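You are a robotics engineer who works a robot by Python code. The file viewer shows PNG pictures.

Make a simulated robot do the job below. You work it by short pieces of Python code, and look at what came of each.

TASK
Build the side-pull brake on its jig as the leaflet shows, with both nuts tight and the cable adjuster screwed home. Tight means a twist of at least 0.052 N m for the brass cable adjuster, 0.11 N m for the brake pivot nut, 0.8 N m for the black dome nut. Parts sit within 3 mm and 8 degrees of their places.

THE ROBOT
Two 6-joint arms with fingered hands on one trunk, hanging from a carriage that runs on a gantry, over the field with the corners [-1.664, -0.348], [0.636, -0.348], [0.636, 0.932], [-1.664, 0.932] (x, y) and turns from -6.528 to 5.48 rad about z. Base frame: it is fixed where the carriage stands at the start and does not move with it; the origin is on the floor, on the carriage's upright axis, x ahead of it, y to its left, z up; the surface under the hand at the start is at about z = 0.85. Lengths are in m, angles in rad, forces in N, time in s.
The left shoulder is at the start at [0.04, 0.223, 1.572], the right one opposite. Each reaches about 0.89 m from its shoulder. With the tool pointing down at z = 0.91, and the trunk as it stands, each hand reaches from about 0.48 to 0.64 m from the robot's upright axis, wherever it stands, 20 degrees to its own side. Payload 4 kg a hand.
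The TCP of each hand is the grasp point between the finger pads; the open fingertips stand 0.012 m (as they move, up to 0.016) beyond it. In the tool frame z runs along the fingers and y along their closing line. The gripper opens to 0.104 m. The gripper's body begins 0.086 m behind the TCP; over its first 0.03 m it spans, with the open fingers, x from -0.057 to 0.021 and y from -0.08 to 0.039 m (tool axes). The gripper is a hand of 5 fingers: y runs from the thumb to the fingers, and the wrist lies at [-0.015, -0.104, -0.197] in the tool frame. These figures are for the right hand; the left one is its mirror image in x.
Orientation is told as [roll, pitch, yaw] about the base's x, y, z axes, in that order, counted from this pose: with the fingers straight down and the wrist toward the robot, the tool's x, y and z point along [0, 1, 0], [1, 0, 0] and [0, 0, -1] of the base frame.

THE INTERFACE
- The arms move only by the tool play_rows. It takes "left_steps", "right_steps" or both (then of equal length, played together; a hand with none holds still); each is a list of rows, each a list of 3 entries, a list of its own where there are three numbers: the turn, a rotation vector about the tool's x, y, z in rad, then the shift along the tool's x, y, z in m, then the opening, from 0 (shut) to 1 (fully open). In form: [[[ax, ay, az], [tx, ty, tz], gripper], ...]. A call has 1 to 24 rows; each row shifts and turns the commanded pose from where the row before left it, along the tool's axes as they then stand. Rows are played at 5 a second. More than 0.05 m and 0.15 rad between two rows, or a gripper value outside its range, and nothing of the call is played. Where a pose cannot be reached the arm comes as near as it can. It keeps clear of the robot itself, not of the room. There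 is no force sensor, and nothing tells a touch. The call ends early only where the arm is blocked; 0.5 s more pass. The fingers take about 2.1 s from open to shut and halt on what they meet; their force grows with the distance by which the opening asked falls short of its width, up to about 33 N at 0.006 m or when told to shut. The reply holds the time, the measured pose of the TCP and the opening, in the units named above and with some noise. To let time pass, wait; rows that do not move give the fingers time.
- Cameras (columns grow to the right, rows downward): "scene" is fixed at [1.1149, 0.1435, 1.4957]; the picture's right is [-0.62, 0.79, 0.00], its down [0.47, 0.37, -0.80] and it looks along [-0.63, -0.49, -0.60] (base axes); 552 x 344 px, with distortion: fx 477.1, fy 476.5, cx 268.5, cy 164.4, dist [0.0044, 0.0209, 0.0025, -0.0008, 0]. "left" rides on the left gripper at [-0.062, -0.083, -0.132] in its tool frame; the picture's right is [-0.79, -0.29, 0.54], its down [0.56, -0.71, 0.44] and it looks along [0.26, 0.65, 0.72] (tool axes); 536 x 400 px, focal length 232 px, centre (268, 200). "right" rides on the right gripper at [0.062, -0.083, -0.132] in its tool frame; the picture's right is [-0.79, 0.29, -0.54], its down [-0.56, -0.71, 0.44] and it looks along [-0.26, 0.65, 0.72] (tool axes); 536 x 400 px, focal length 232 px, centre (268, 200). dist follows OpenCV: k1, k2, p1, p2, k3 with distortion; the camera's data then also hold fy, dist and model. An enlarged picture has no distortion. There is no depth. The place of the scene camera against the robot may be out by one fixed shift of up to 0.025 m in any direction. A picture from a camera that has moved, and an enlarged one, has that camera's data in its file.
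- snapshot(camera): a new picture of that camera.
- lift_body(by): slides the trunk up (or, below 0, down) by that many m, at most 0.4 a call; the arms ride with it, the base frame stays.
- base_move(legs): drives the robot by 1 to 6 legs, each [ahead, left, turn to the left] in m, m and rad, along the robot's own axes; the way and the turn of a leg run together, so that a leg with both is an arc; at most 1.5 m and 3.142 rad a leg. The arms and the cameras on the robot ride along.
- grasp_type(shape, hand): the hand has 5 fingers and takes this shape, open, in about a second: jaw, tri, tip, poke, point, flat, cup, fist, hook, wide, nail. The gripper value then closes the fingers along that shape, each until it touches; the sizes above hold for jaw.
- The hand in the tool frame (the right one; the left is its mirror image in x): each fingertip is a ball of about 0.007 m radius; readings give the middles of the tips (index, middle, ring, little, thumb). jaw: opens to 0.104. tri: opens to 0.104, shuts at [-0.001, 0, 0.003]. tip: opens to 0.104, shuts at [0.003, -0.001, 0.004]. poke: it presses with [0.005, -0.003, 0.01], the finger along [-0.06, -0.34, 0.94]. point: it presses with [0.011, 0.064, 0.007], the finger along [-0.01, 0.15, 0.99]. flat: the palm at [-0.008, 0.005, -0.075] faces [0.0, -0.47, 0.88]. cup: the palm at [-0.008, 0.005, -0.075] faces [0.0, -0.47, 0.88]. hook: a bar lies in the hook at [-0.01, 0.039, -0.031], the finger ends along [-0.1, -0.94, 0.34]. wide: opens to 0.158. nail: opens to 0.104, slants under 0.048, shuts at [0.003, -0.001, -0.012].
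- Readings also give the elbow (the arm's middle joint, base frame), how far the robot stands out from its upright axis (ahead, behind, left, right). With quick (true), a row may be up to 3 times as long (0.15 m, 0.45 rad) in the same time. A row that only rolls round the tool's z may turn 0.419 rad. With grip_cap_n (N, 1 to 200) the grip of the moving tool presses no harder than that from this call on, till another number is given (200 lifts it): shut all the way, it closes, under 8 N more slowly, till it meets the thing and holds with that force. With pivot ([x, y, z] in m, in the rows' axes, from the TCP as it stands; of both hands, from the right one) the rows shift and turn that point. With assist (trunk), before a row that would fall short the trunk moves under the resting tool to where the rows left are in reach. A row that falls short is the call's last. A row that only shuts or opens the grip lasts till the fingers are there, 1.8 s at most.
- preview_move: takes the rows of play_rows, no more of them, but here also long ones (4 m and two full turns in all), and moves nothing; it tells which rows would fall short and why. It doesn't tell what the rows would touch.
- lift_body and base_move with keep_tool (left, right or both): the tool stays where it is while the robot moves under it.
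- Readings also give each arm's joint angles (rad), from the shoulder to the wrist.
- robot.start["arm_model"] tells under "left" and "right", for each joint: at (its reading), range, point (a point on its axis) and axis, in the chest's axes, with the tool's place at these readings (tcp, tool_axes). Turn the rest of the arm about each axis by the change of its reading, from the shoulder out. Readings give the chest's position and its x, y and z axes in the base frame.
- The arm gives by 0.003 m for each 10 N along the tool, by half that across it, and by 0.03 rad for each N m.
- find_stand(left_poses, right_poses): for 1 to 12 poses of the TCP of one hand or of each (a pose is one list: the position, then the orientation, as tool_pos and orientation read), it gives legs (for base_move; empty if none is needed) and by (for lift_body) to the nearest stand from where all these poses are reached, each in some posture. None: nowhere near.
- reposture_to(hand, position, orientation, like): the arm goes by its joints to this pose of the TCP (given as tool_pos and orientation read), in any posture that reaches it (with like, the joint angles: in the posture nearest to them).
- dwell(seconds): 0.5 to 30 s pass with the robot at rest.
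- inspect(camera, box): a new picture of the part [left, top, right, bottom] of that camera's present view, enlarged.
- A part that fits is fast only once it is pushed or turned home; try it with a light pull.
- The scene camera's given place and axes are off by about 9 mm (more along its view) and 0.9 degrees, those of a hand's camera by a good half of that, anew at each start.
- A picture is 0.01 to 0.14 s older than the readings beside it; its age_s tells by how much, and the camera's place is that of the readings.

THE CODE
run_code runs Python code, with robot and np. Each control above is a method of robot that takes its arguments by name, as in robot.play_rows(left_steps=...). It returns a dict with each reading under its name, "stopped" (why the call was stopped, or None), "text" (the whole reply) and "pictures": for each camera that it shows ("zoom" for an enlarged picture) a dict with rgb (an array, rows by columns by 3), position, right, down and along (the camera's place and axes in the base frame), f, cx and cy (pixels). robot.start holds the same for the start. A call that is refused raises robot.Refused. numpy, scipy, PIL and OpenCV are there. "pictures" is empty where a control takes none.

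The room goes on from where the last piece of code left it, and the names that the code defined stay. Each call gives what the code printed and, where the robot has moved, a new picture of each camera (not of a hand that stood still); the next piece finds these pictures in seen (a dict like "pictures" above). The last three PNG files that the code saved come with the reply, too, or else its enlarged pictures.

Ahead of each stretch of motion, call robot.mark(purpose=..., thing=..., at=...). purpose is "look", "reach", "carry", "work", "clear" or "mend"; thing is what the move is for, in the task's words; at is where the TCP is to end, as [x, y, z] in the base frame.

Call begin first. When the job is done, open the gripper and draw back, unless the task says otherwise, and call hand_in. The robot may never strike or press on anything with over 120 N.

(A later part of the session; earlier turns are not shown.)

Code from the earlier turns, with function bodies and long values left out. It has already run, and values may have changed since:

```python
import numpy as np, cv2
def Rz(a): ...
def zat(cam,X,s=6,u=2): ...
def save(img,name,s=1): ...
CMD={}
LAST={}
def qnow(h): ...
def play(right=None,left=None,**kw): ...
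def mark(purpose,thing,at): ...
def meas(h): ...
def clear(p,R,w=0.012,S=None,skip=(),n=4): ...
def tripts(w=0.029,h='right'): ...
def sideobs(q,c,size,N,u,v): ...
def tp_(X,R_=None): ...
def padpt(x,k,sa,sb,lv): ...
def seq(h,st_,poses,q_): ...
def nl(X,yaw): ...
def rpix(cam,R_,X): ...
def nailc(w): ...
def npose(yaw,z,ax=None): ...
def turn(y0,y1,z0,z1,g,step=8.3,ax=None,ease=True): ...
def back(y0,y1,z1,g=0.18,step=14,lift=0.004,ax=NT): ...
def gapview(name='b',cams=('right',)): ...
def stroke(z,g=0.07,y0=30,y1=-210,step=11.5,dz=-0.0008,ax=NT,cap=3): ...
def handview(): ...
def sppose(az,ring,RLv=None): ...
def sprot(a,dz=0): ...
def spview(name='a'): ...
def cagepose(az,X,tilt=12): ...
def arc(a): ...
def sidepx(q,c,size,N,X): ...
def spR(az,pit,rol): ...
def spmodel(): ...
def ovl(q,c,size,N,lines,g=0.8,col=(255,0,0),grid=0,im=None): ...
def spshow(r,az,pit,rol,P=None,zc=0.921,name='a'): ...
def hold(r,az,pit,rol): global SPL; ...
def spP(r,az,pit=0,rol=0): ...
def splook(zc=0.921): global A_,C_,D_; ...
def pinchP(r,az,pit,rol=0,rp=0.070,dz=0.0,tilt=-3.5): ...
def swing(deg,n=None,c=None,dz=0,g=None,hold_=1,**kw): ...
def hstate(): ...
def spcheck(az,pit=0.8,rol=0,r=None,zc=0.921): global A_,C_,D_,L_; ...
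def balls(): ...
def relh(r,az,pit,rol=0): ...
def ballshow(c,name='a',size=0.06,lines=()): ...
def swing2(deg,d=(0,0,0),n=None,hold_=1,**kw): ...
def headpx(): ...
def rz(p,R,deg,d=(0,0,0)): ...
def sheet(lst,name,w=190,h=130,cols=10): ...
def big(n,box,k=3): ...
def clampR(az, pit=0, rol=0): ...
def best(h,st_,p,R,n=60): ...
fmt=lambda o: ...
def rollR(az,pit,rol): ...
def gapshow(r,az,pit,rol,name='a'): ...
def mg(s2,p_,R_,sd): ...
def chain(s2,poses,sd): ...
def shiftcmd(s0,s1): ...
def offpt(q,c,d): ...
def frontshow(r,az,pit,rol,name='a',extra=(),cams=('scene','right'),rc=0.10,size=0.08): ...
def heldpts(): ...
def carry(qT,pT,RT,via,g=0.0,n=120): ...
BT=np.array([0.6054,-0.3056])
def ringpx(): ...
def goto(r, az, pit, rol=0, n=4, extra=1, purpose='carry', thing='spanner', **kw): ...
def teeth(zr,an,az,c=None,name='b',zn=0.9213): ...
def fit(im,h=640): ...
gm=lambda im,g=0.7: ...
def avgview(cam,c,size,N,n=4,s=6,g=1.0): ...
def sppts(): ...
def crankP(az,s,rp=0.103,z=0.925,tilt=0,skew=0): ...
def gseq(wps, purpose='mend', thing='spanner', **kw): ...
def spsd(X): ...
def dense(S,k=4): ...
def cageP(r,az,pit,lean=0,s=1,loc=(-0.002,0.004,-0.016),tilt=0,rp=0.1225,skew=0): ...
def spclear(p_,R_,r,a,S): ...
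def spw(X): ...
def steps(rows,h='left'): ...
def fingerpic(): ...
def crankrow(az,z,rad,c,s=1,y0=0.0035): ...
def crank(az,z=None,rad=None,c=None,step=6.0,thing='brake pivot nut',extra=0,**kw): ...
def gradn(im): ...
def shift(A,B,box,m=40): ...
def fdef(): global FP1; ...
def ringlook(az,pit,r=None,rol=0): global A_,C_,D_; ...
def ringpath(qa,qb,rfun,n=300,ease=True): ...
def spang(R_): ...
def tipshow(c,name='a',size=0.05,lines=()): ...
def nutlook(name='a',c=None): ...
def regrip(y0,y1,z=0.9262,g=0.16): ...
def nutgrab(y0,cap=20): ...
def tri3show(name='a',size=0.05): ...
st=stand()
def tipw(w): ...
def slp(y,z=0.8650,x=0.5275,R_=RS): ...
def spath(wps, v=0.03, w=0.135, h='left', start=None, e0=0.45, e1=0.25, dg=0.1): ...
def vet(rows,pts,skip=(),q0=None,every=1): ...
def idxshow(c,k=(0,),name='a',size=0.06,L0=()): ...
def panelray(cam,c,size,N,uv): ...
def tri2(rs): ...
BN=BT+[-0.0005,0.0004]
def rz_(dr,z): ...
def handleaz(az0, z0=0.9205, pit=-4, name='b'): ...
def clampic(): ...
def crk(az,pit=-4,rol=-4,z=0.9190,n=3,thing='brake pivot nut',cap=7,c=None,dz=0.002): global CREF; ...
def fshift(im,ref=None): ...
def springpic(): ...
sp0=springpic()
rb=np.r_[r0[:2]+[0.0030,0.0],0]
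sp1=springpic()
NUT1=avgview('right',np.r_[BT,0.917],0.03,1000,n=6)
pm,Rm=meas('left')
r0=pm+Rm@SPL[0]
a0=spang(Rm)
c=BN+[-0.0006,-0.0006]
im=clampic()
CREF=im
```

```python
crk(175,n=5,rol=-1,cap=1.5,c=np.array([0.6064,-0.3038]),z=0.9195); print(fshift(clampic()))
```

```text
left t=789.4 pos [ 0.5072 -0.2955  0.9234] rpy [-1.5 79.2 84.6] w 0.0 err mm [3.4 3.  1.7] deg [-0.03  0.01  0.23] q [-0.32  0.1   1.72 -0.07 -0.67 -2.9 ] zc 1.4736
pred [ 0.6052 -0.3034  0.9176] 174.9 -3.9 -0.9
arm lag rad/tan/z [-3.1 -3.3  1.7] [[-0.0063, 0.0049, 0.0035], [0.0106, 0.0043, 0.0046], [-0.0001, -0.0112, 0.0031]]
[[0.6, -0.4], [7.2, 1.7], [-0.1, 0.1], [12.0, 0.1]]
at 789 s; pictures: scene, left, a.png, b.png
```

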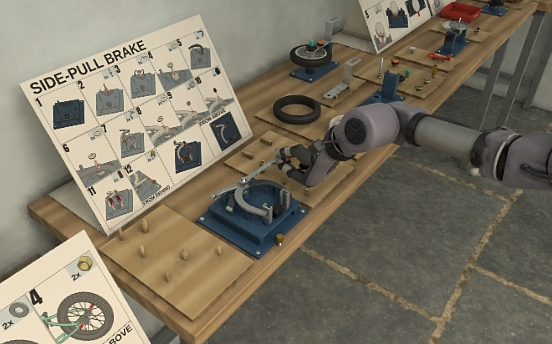

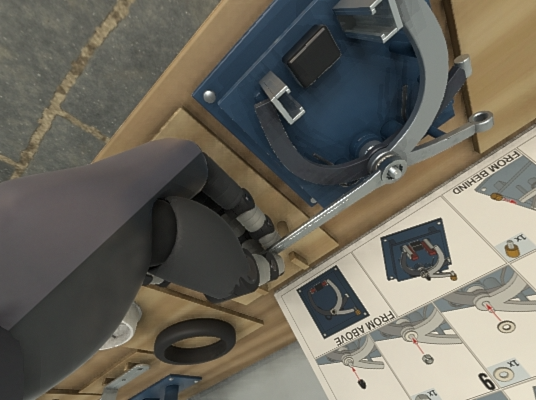

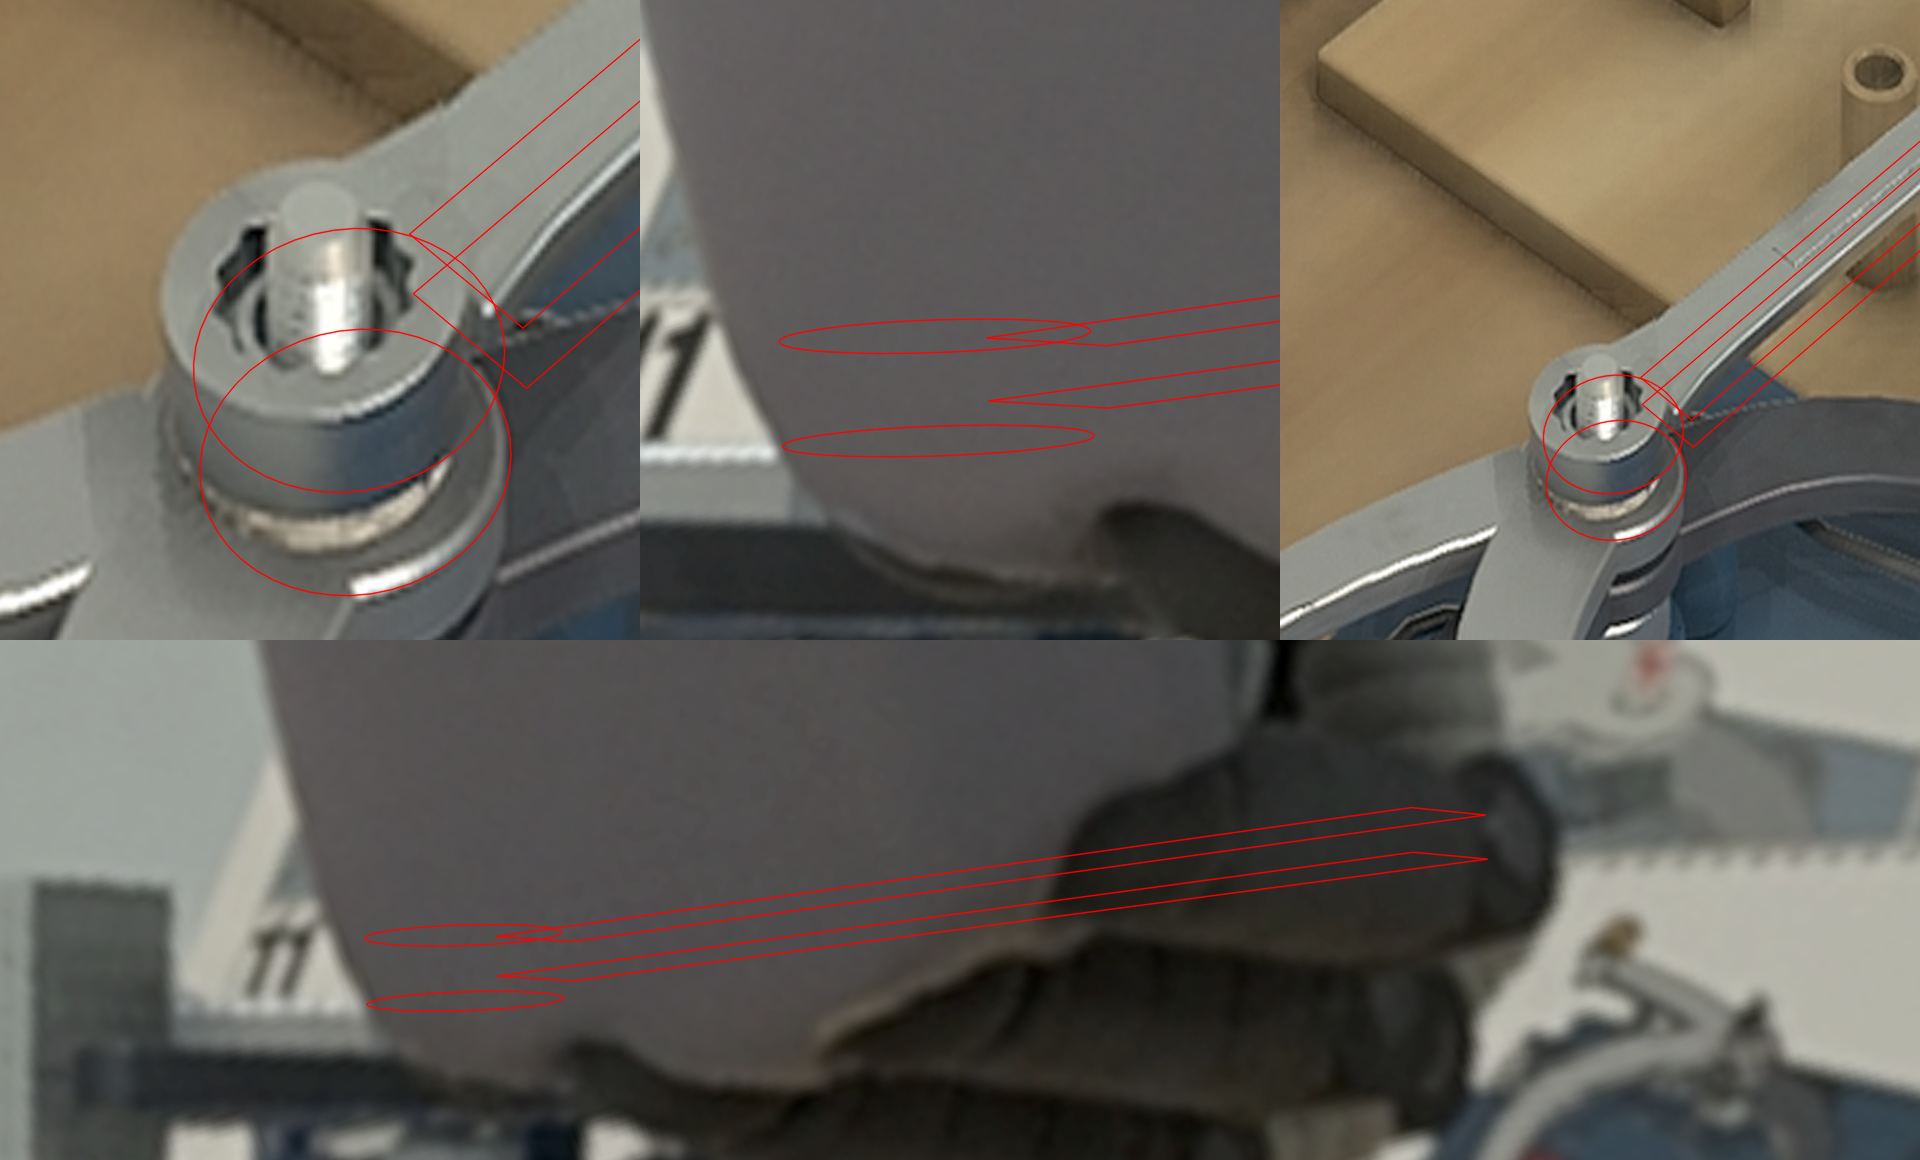

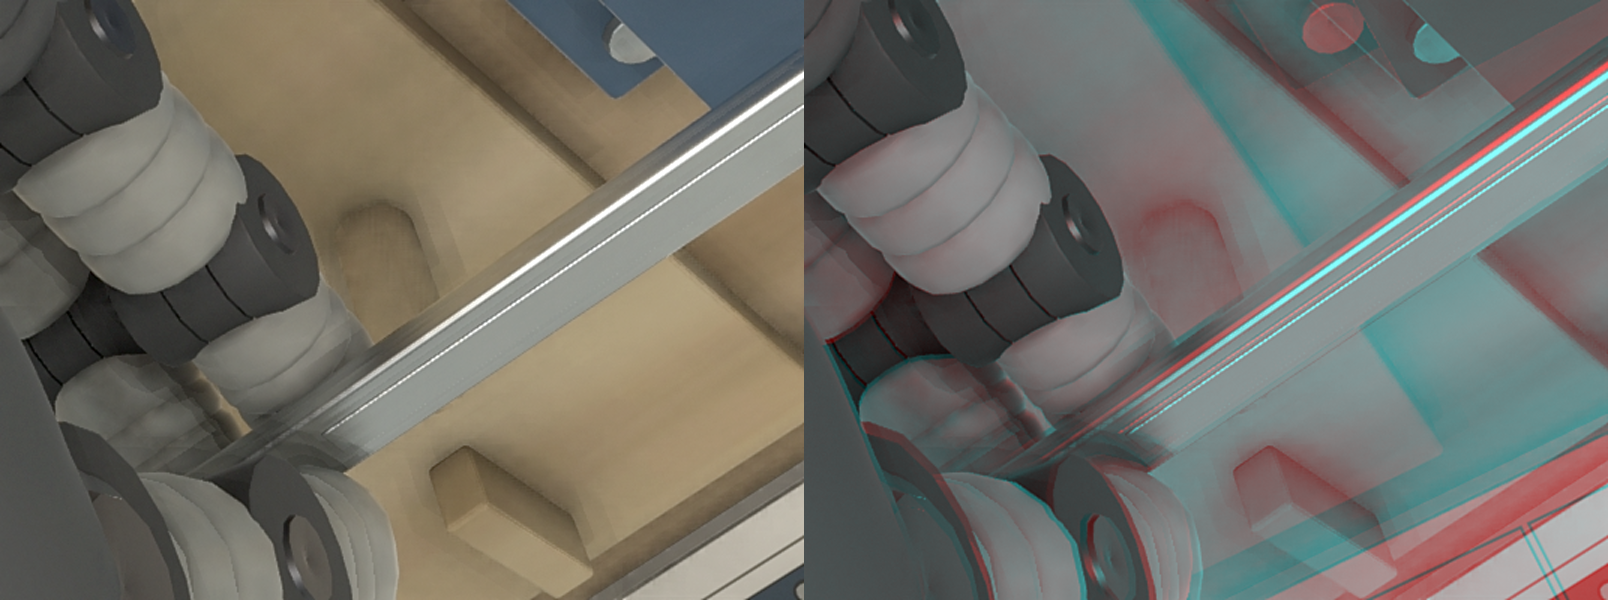

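```python
sp2=springpic(); save(np.hstack([sp1,sp2]),'b')
q0=qnow('left')
for rol in (-1,3,7):
  for pit in (-4,0):
    o=[]
    for az in (175,171,167,163,159):
        p_,R_=spP(np.r_[BT,0.920],az,pit,rol); m_,q_=mg(st,p_,R_,q0)
        o.append((az,round(float(m_),2),round(float(q_[5]),2),clear(p_,R_,S=tripts(0.003,'left'),skip=('spanner',),n=1)[0][:2]))
    print(rol,pit,o)
```

```text
-1 -4 [(175, 0.1, -2.91, (22.2, 'peg1')), (171, 0.0, -3.0, (21.3, 'peg1')), (167, -1.0, -3.0, (20.8, 'peg1')), (163, -1.0, -3.0, (17.1, 'darkarm')), (159, -1.0, -3.0, (12.6, 'darkarm'))]
-1 0 [(175, 0.11, -2.89, (15.2, 'peg1')), (171, 0.01, -2.99, (14.1, 'peg1')), (167, -1.0, -3.0, (14.4, 'peg1')), (163, -1.0, -3.0, (11.9, 'plate')), (159, -1.0, -3.0, (9.1, 'plate'))]
3 -4 [(175, 0.14, -2.86, (18.4, 'peg1')), (171, 0.03, -2.98, (17.9, 'peg1')), (167, -1.0, -3.0, (17.2, 'plate')), (163, -1.0, -3.0, (14.1, 'plate')), (159, -1.0, -3.0, (11.8, 'plate'))]
3 0 [(175, 0.17, -2.83, (10.8, 'peg1')), (171, 0.05, -2.95, (10.9, 'peg1')), (167, -1.0, -3.0, (11.5, 'peg1')), (163, -1.0, -3.0, (7.9, 'plate')), (159, -1.0, -3.0, (5.4, 'plate'))]
7 -4 [(175, 0.21, -2.79, (14.1, 'peg1')), (171, 0.06, -2.94, (14.2, 'peg1')), (167, -1.0, -3.0, (13.6, 'plate')), (163, -1.0, -3.0, (9.9, 'plate')), (159, -1.0, -3.0, (8.2, 'plate'))]
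7 0 [(175, 0.24, -2.72, (6.6, 'peg1')), (171, 0.11, -2.89, (7.0, 'peg1')), (167, -1.0, -3.0, (8.2, 'plate')), (163, -1.0, -3.0, (3.8, 'plate')), (159, -1.0, -3.0, (1.9, 'plate'))]
at 789 s; pictures: b.png
```

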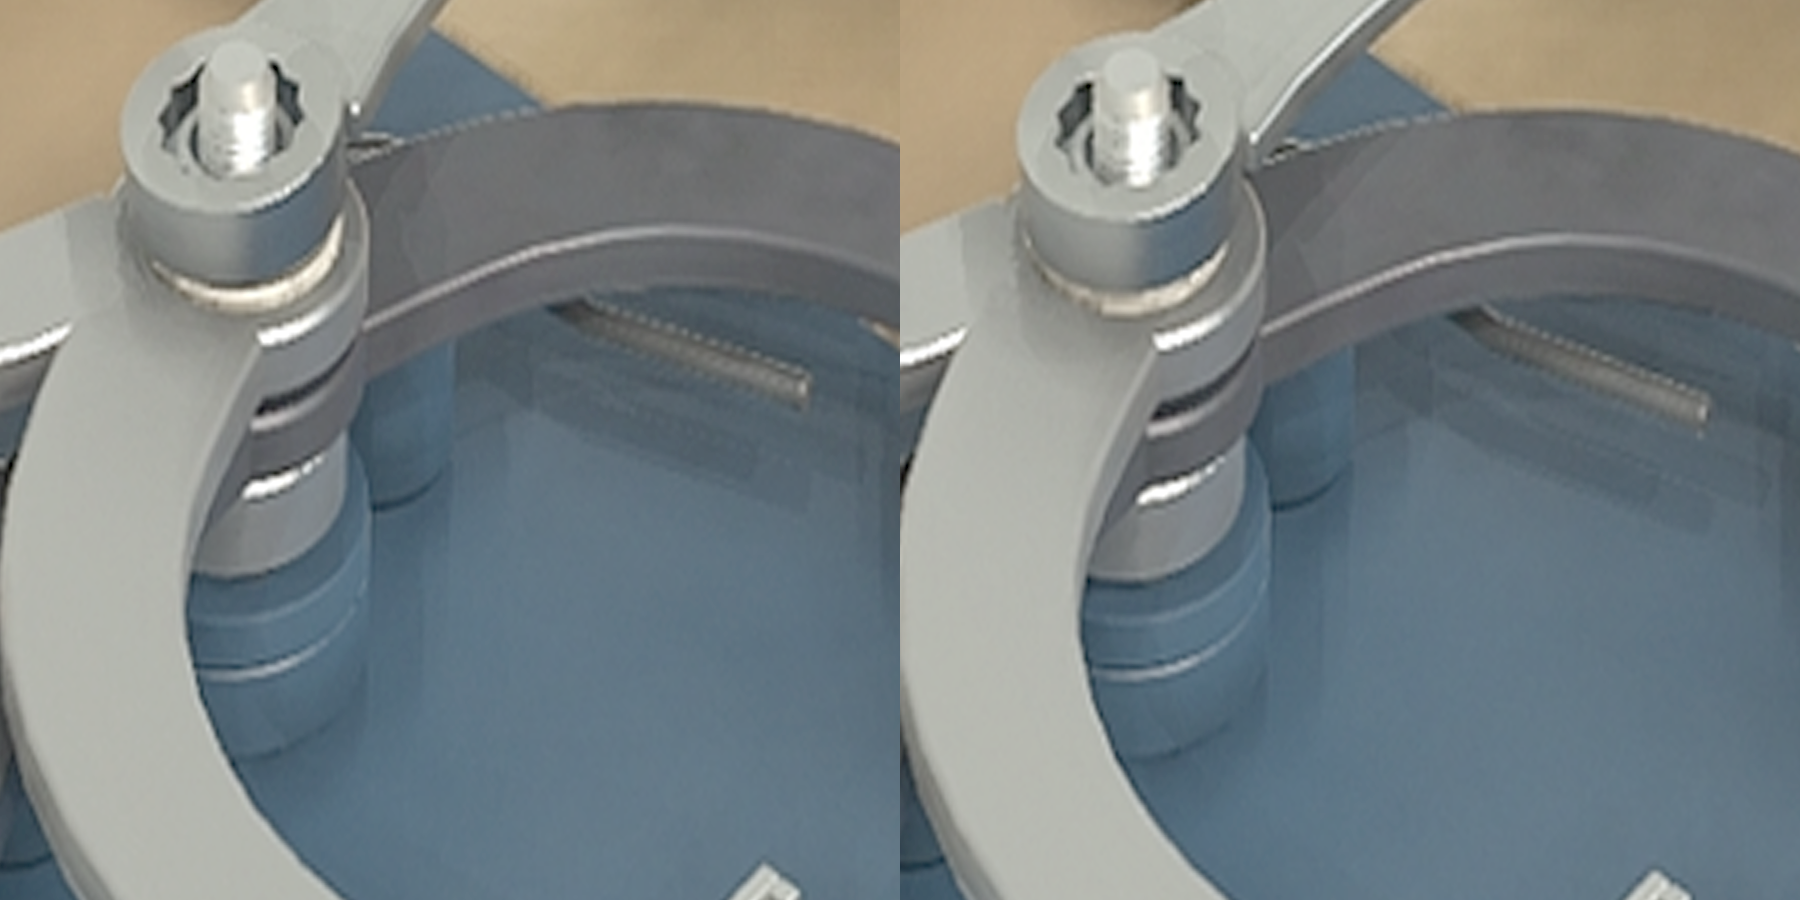

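```python
def shove(daz,n=4,cap=1.5,dr=0,thing='brake pivot nut',zc=0.921):
    global CREF
    p0,R_=CMD['left']; pm,Rm=meas('left'); v=pm[:2]-BN; rows=[]
    for t in np.r_[np.arange(1,n+1)/n,1]:
        w_=(Rz(np.radians(daz*t))[:2,:2]@v)*(1+dr*t*0.001/np.linalg.norm(v))-v; rows.append((p0+np.r_[w_,0],R_,0.0))
    mark('work',thing,rows[-1][0]); play(left=rows,grip_cap_n=cap)
    im=clampic(); save(np.hstack([im,np.dstack([CREF.mean(2),im.mean(2),im.mean(2)]).astype(np.uint8)]),'b'); print(fshift(im)); CREF=im
    pm,Rm=meas('left'); v=pm[:2]-BN; print('hand az',round(np.degrees(np.arctan2(v[1],v[0]))%360,1),'r',round(np.linalg.norm(v)*1000,1))
pm,Rm=meas('left'); v=pm[:2]-BN; print(np.degrees(np.arctan2(v[1],v[0])),np.linalg.norm(v))
CREF=clampic(); shove(-7)
sp3=springpic(); save(np.hstack([sp2,sp3]),'a')
```

```text
174.3533939609985 0.09815443923876765
left t=790.5 pos [ 0.5083 -0.2838  0.9232] rpy [-1.8 79.2 84.4] w 0.0 err mm [2.6 3.  1.4] deg [-0.05 -0.05  0.29] q [-0.35  0.1   1.74 -0.08 -0.66 -2.9 ] zc 1.4736
[[-1.0, -5.5], [0.6, 3.3], [-0.9, -6.0], [0.9, -3.3]]
hand az 167.5 r 99.0
at 790 s; pictures: scene, left, b.png, a.png
```

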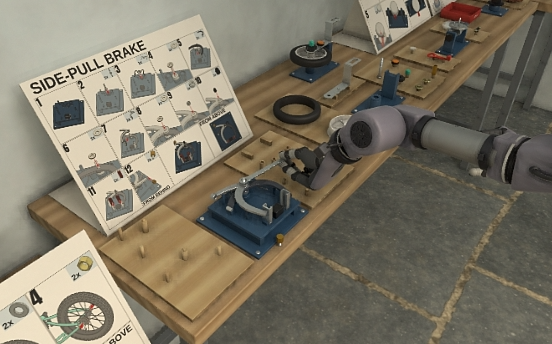

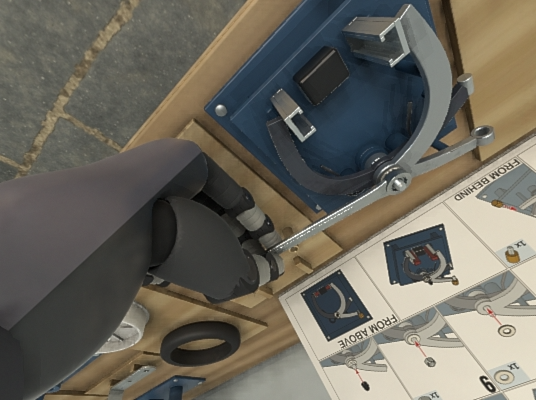

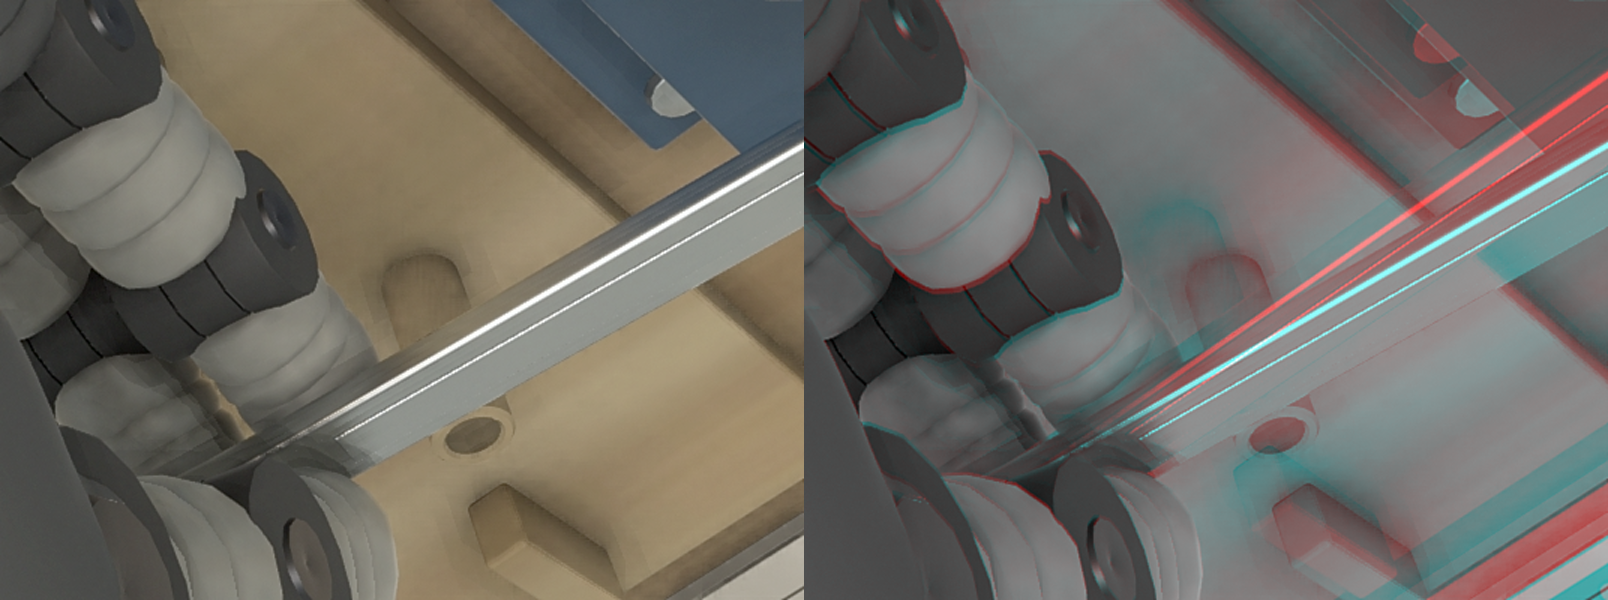

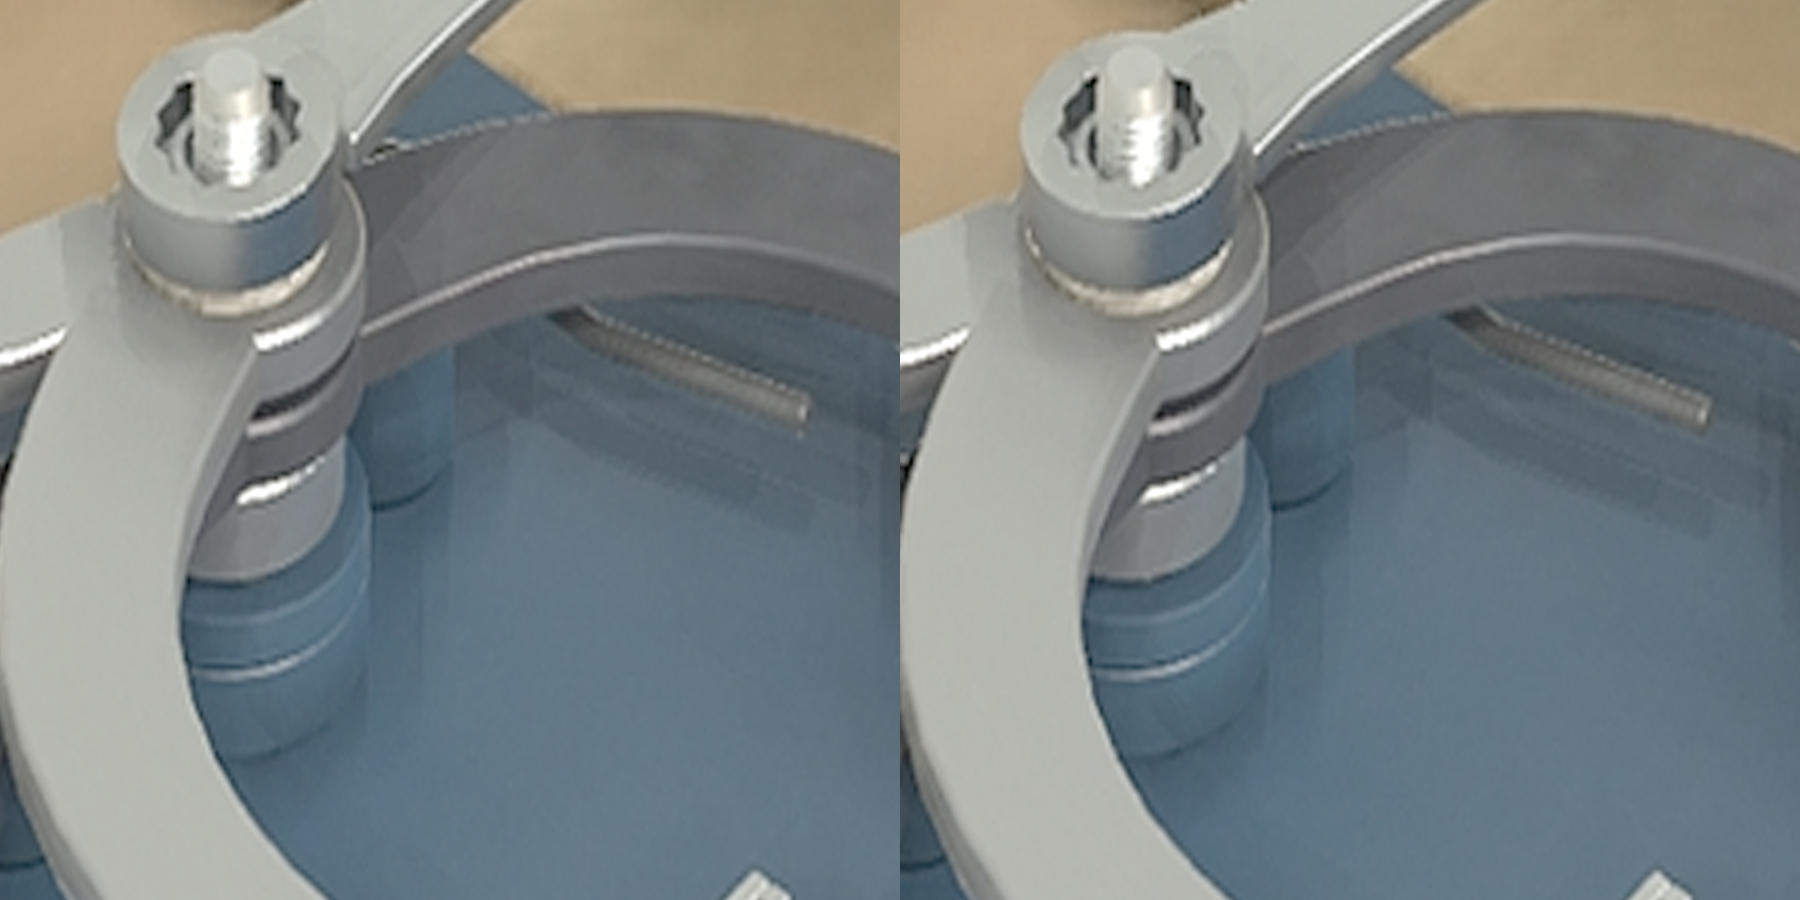

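```python
shove(-6,dr=-0.5)
sp4=springpic(); save(np.hstack([sp3,sp4]),'a')
```

```text
left t=791.5 pos [ 0.5117 -0.2738  0.9242] rpy [-1.2 79.2 84.9] w 0.0 err mm [2.7 3.1 2.5] deg [-0.08  0.07  0.24] q [-0.39  0.1   1.76 -0.08 -0.65 -2.89] zc 1.4736
[[-0.0, 0.0], [-0.3, 1.4], [-0.0, 0.1], [1.6, -7.1]]
hand az 161.4 r 98.4
at 792 s; pictures: scene, left, b.png, a.png
```

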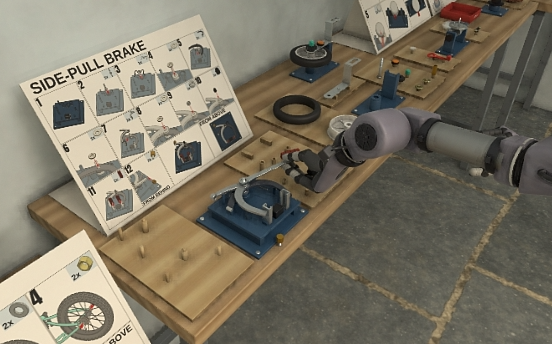

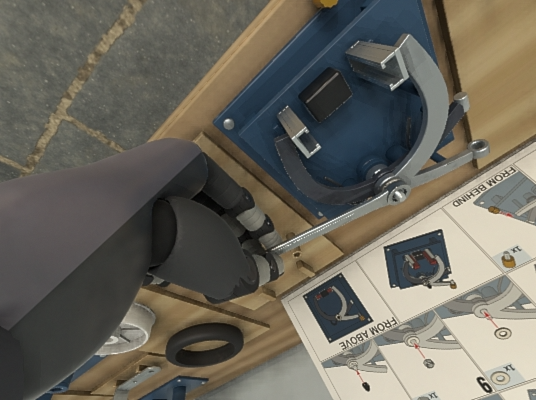

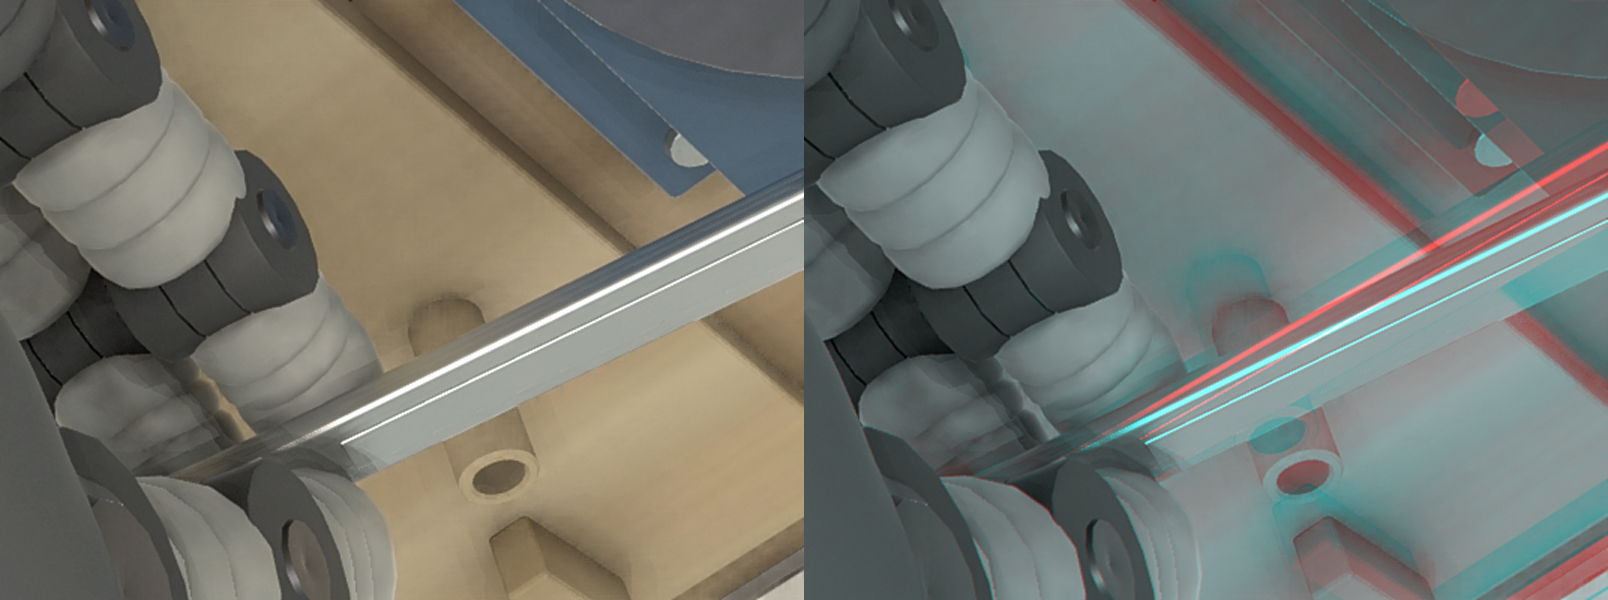

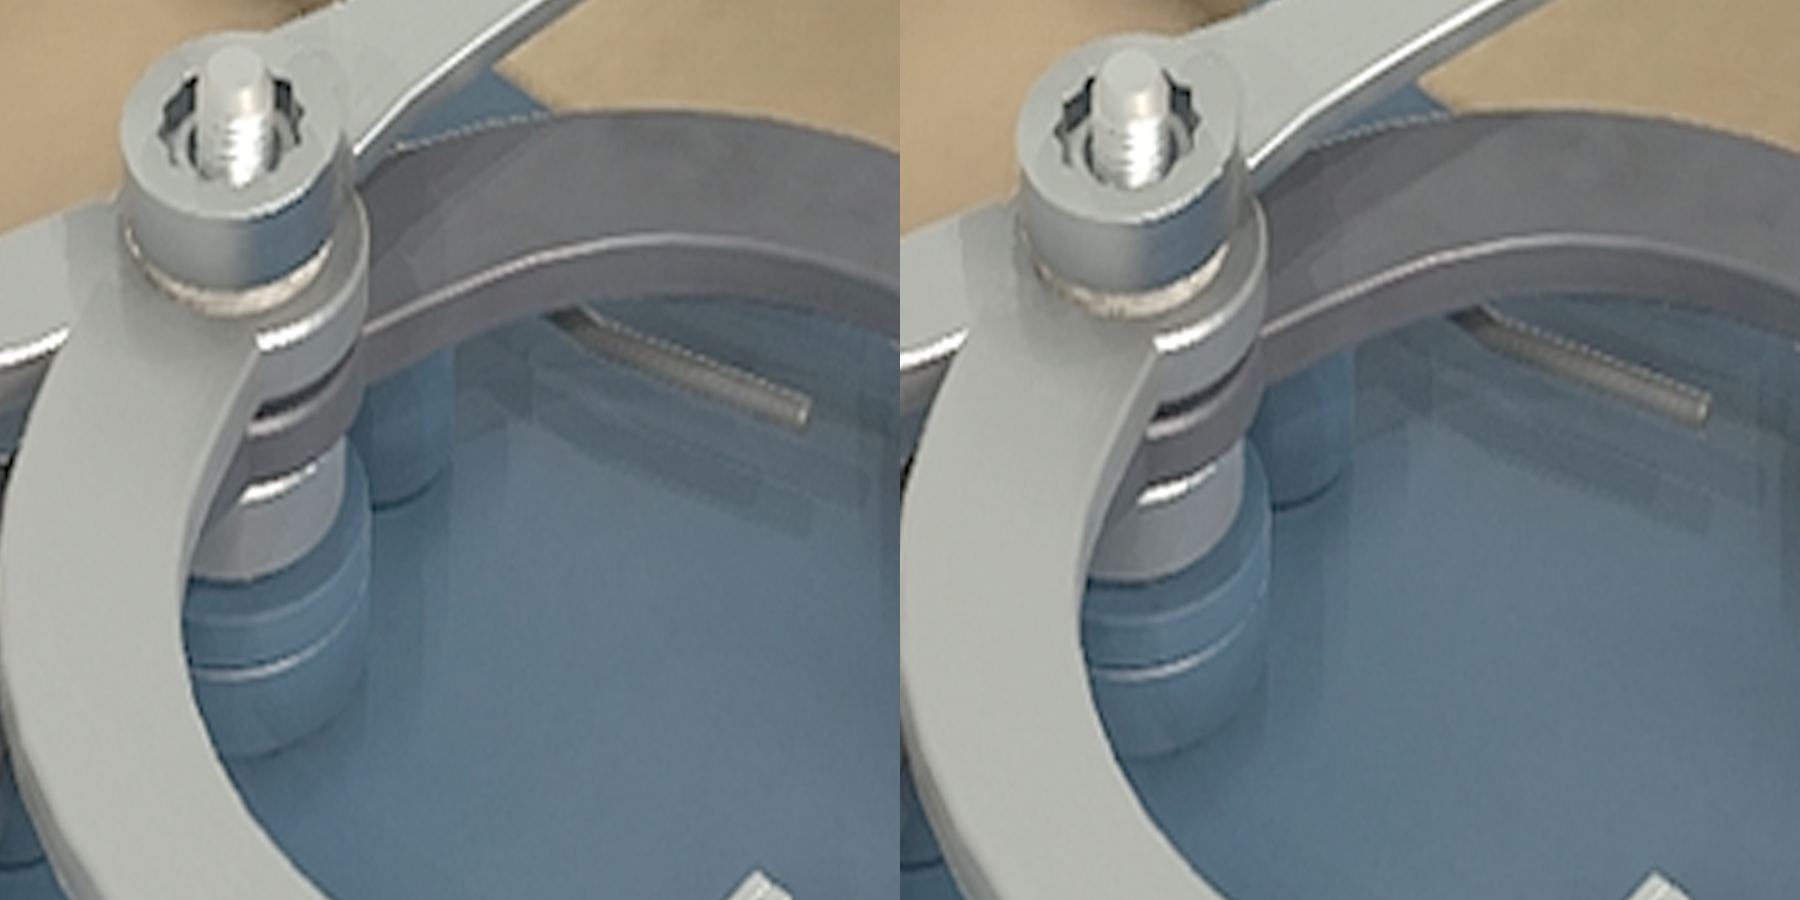

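```python
pm,Rm=meas('left'); Rs=Rm@SPL[1]; r0=pm+Rm@SPL[0]; cl=r0+Rs[:,0]*0.100
Rs2=Rs@Rz(np.radians(-13.0)); r2=cl-Rs2[:,0]*0.100; print(r0,r2)
SPL=(Rm.T@(np.r_[0.6052,-0.3053,r2[2]]-pm),Rm.T@Rs2); a0=spang(Rm); print(a0)
play(left=[(*CMD['left'],0.0)],grip_cap_n=7)
gseq([(np.r_[0.6052,-0.3053,0.9240],a0[0]+2,0,-1,2),(np.r_[0.6052,-0.3053,0.9320],a0[0]+2.5,4,-1,3),(np.r_[0.6052,-0.3053,0.9320],a0[0]+2.5,4,-1,1)],purpose='carry',thing='spanner',grip_cap_n=7)
r_,az,pit,rol=splook(zc=0.924)
```

```text
[ 0.6097 -0.2816  0.9183] [ 0.6051 -0.3038  0.9181]
[161.9  -4.    0. ]
left t=792.2 pos [ 0.5118 -0.2739  0.9242] rpy [-1.3 79.2 84.9] w 0.0 err mm [2.8 3.  2.5] deg [-0.03  0.04  0.32] q [-0.39  0.1   1.76 -0.08 -0.65 -2.89] zc 1.4736
left t=794.0 pos [ 0.5109 -0.2779  0.9242] rpy [-40.7  77.1  48.8] w 0.0 err mm [2.7 3.2 2.7] deg [-0.01 -0.09  0.4 ] q [-0.35  0.03  1.67 -0.38 -0.62 -2.77] zc 1.4736
pred [ 0.6056 -0.3052  0.9321] 164.5 4.1 -1.1
at 794 s; pictures: scene, left, a.png
```

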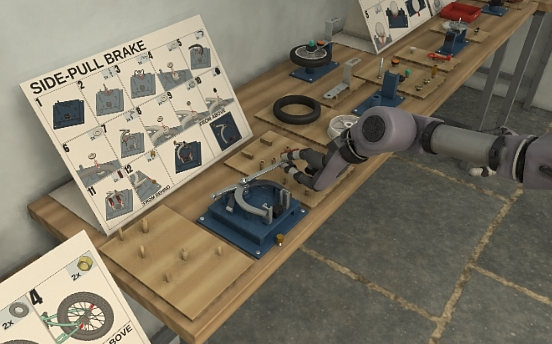

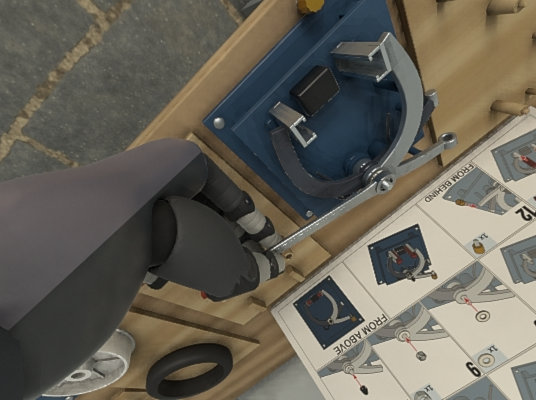

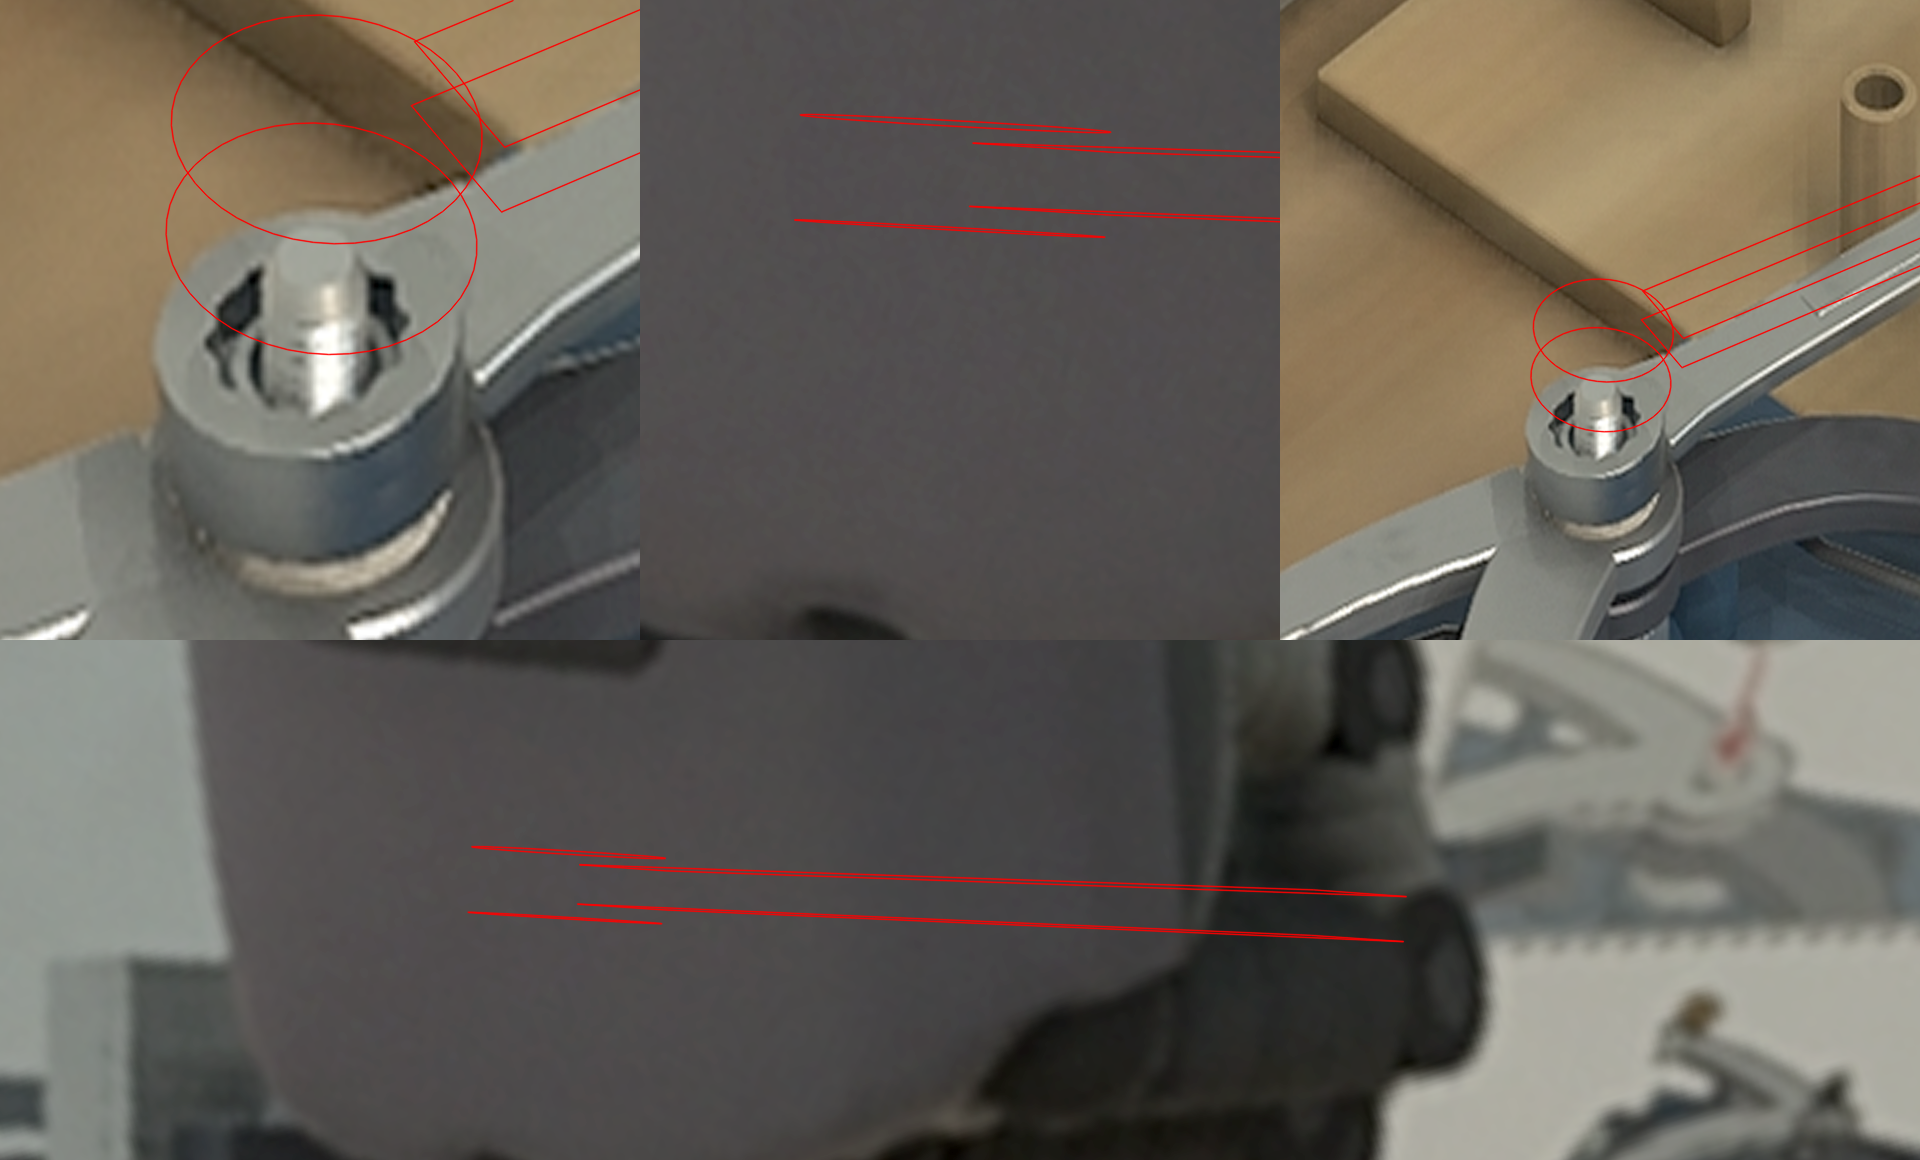

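```python
im=clampic(); print([LAST['left_fingertips'][i] for i in (0,1,4)],LAST['left_width'])
c=meas('left')[0]
save(np.hstack([im,ovl(zat('scene',c,6,3),c,0.06,600,[],g=0.7),np.dstack([CREF.mean(2),im.mean(2),im.mean(2)]).astype(np.uint8)[:,:500]]),'b')
```

```text
[[-0.0051, 0.0054, 0.0056], [0.0102, 0.002, 0.0041], [-0.0013, -0.0103, 0.0029]] 0.0
at 794 s; pictures: b.png
```

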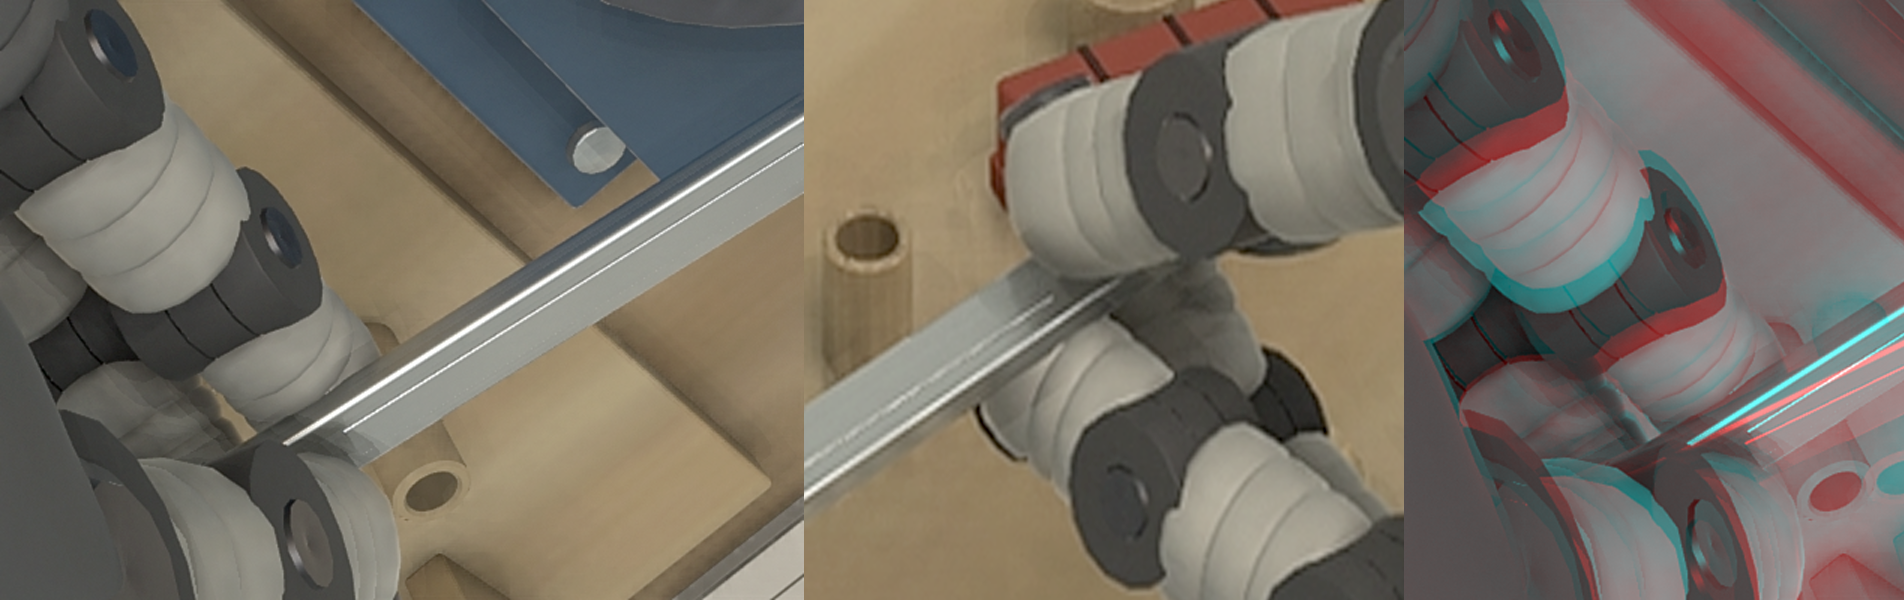

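```python
b=np.array([0.6052,-0.3053])
W=[(np.r_[b+[-0.0015,0],0.9350],165.5,5.5,-1,1),(np.r_[b+[-0.0015,0.0015],0.9370],163,6.5,-1,2),(np.r_[b+[0.001,0.0015],0.9380],163,6.5,-1,2),(np.r_[b+[0.001,-0.001],0.9385],166,6.5,-1,2),(np.r_[b+[-0.0005,0],0.9385],164.5,6.5,-1,2)]
gseq(W,purpose='carry',thing='spanner',grip_cap_n=10)
r_,az,pit,rol=splook(zc=0.924); print([LAST['left_fingertips'][i] for i in (0,1,4)])
```

```text
left t=796.1 pos [ 0.5104 -0.2786  0.9261] rpy [-49.7  76.3  39.7] w 0.0 err mm [2.6 2.9 2.4] deg [-0.19  0.14  0.09] q [-0.35  0.02  1.66 -0.44 -0.6  -2.75] zc 1.4736
pred [ 0.6046 -0.3061  0.9378] 164.2 6.3 -0.8
[[-0.0053, 0.0039, 0.0038], [0.0099, 0.0028, 0.0015], [-0.0013, -0.0103, 0.0029]]
at 796 s; pictures: scene, left, a.png
```

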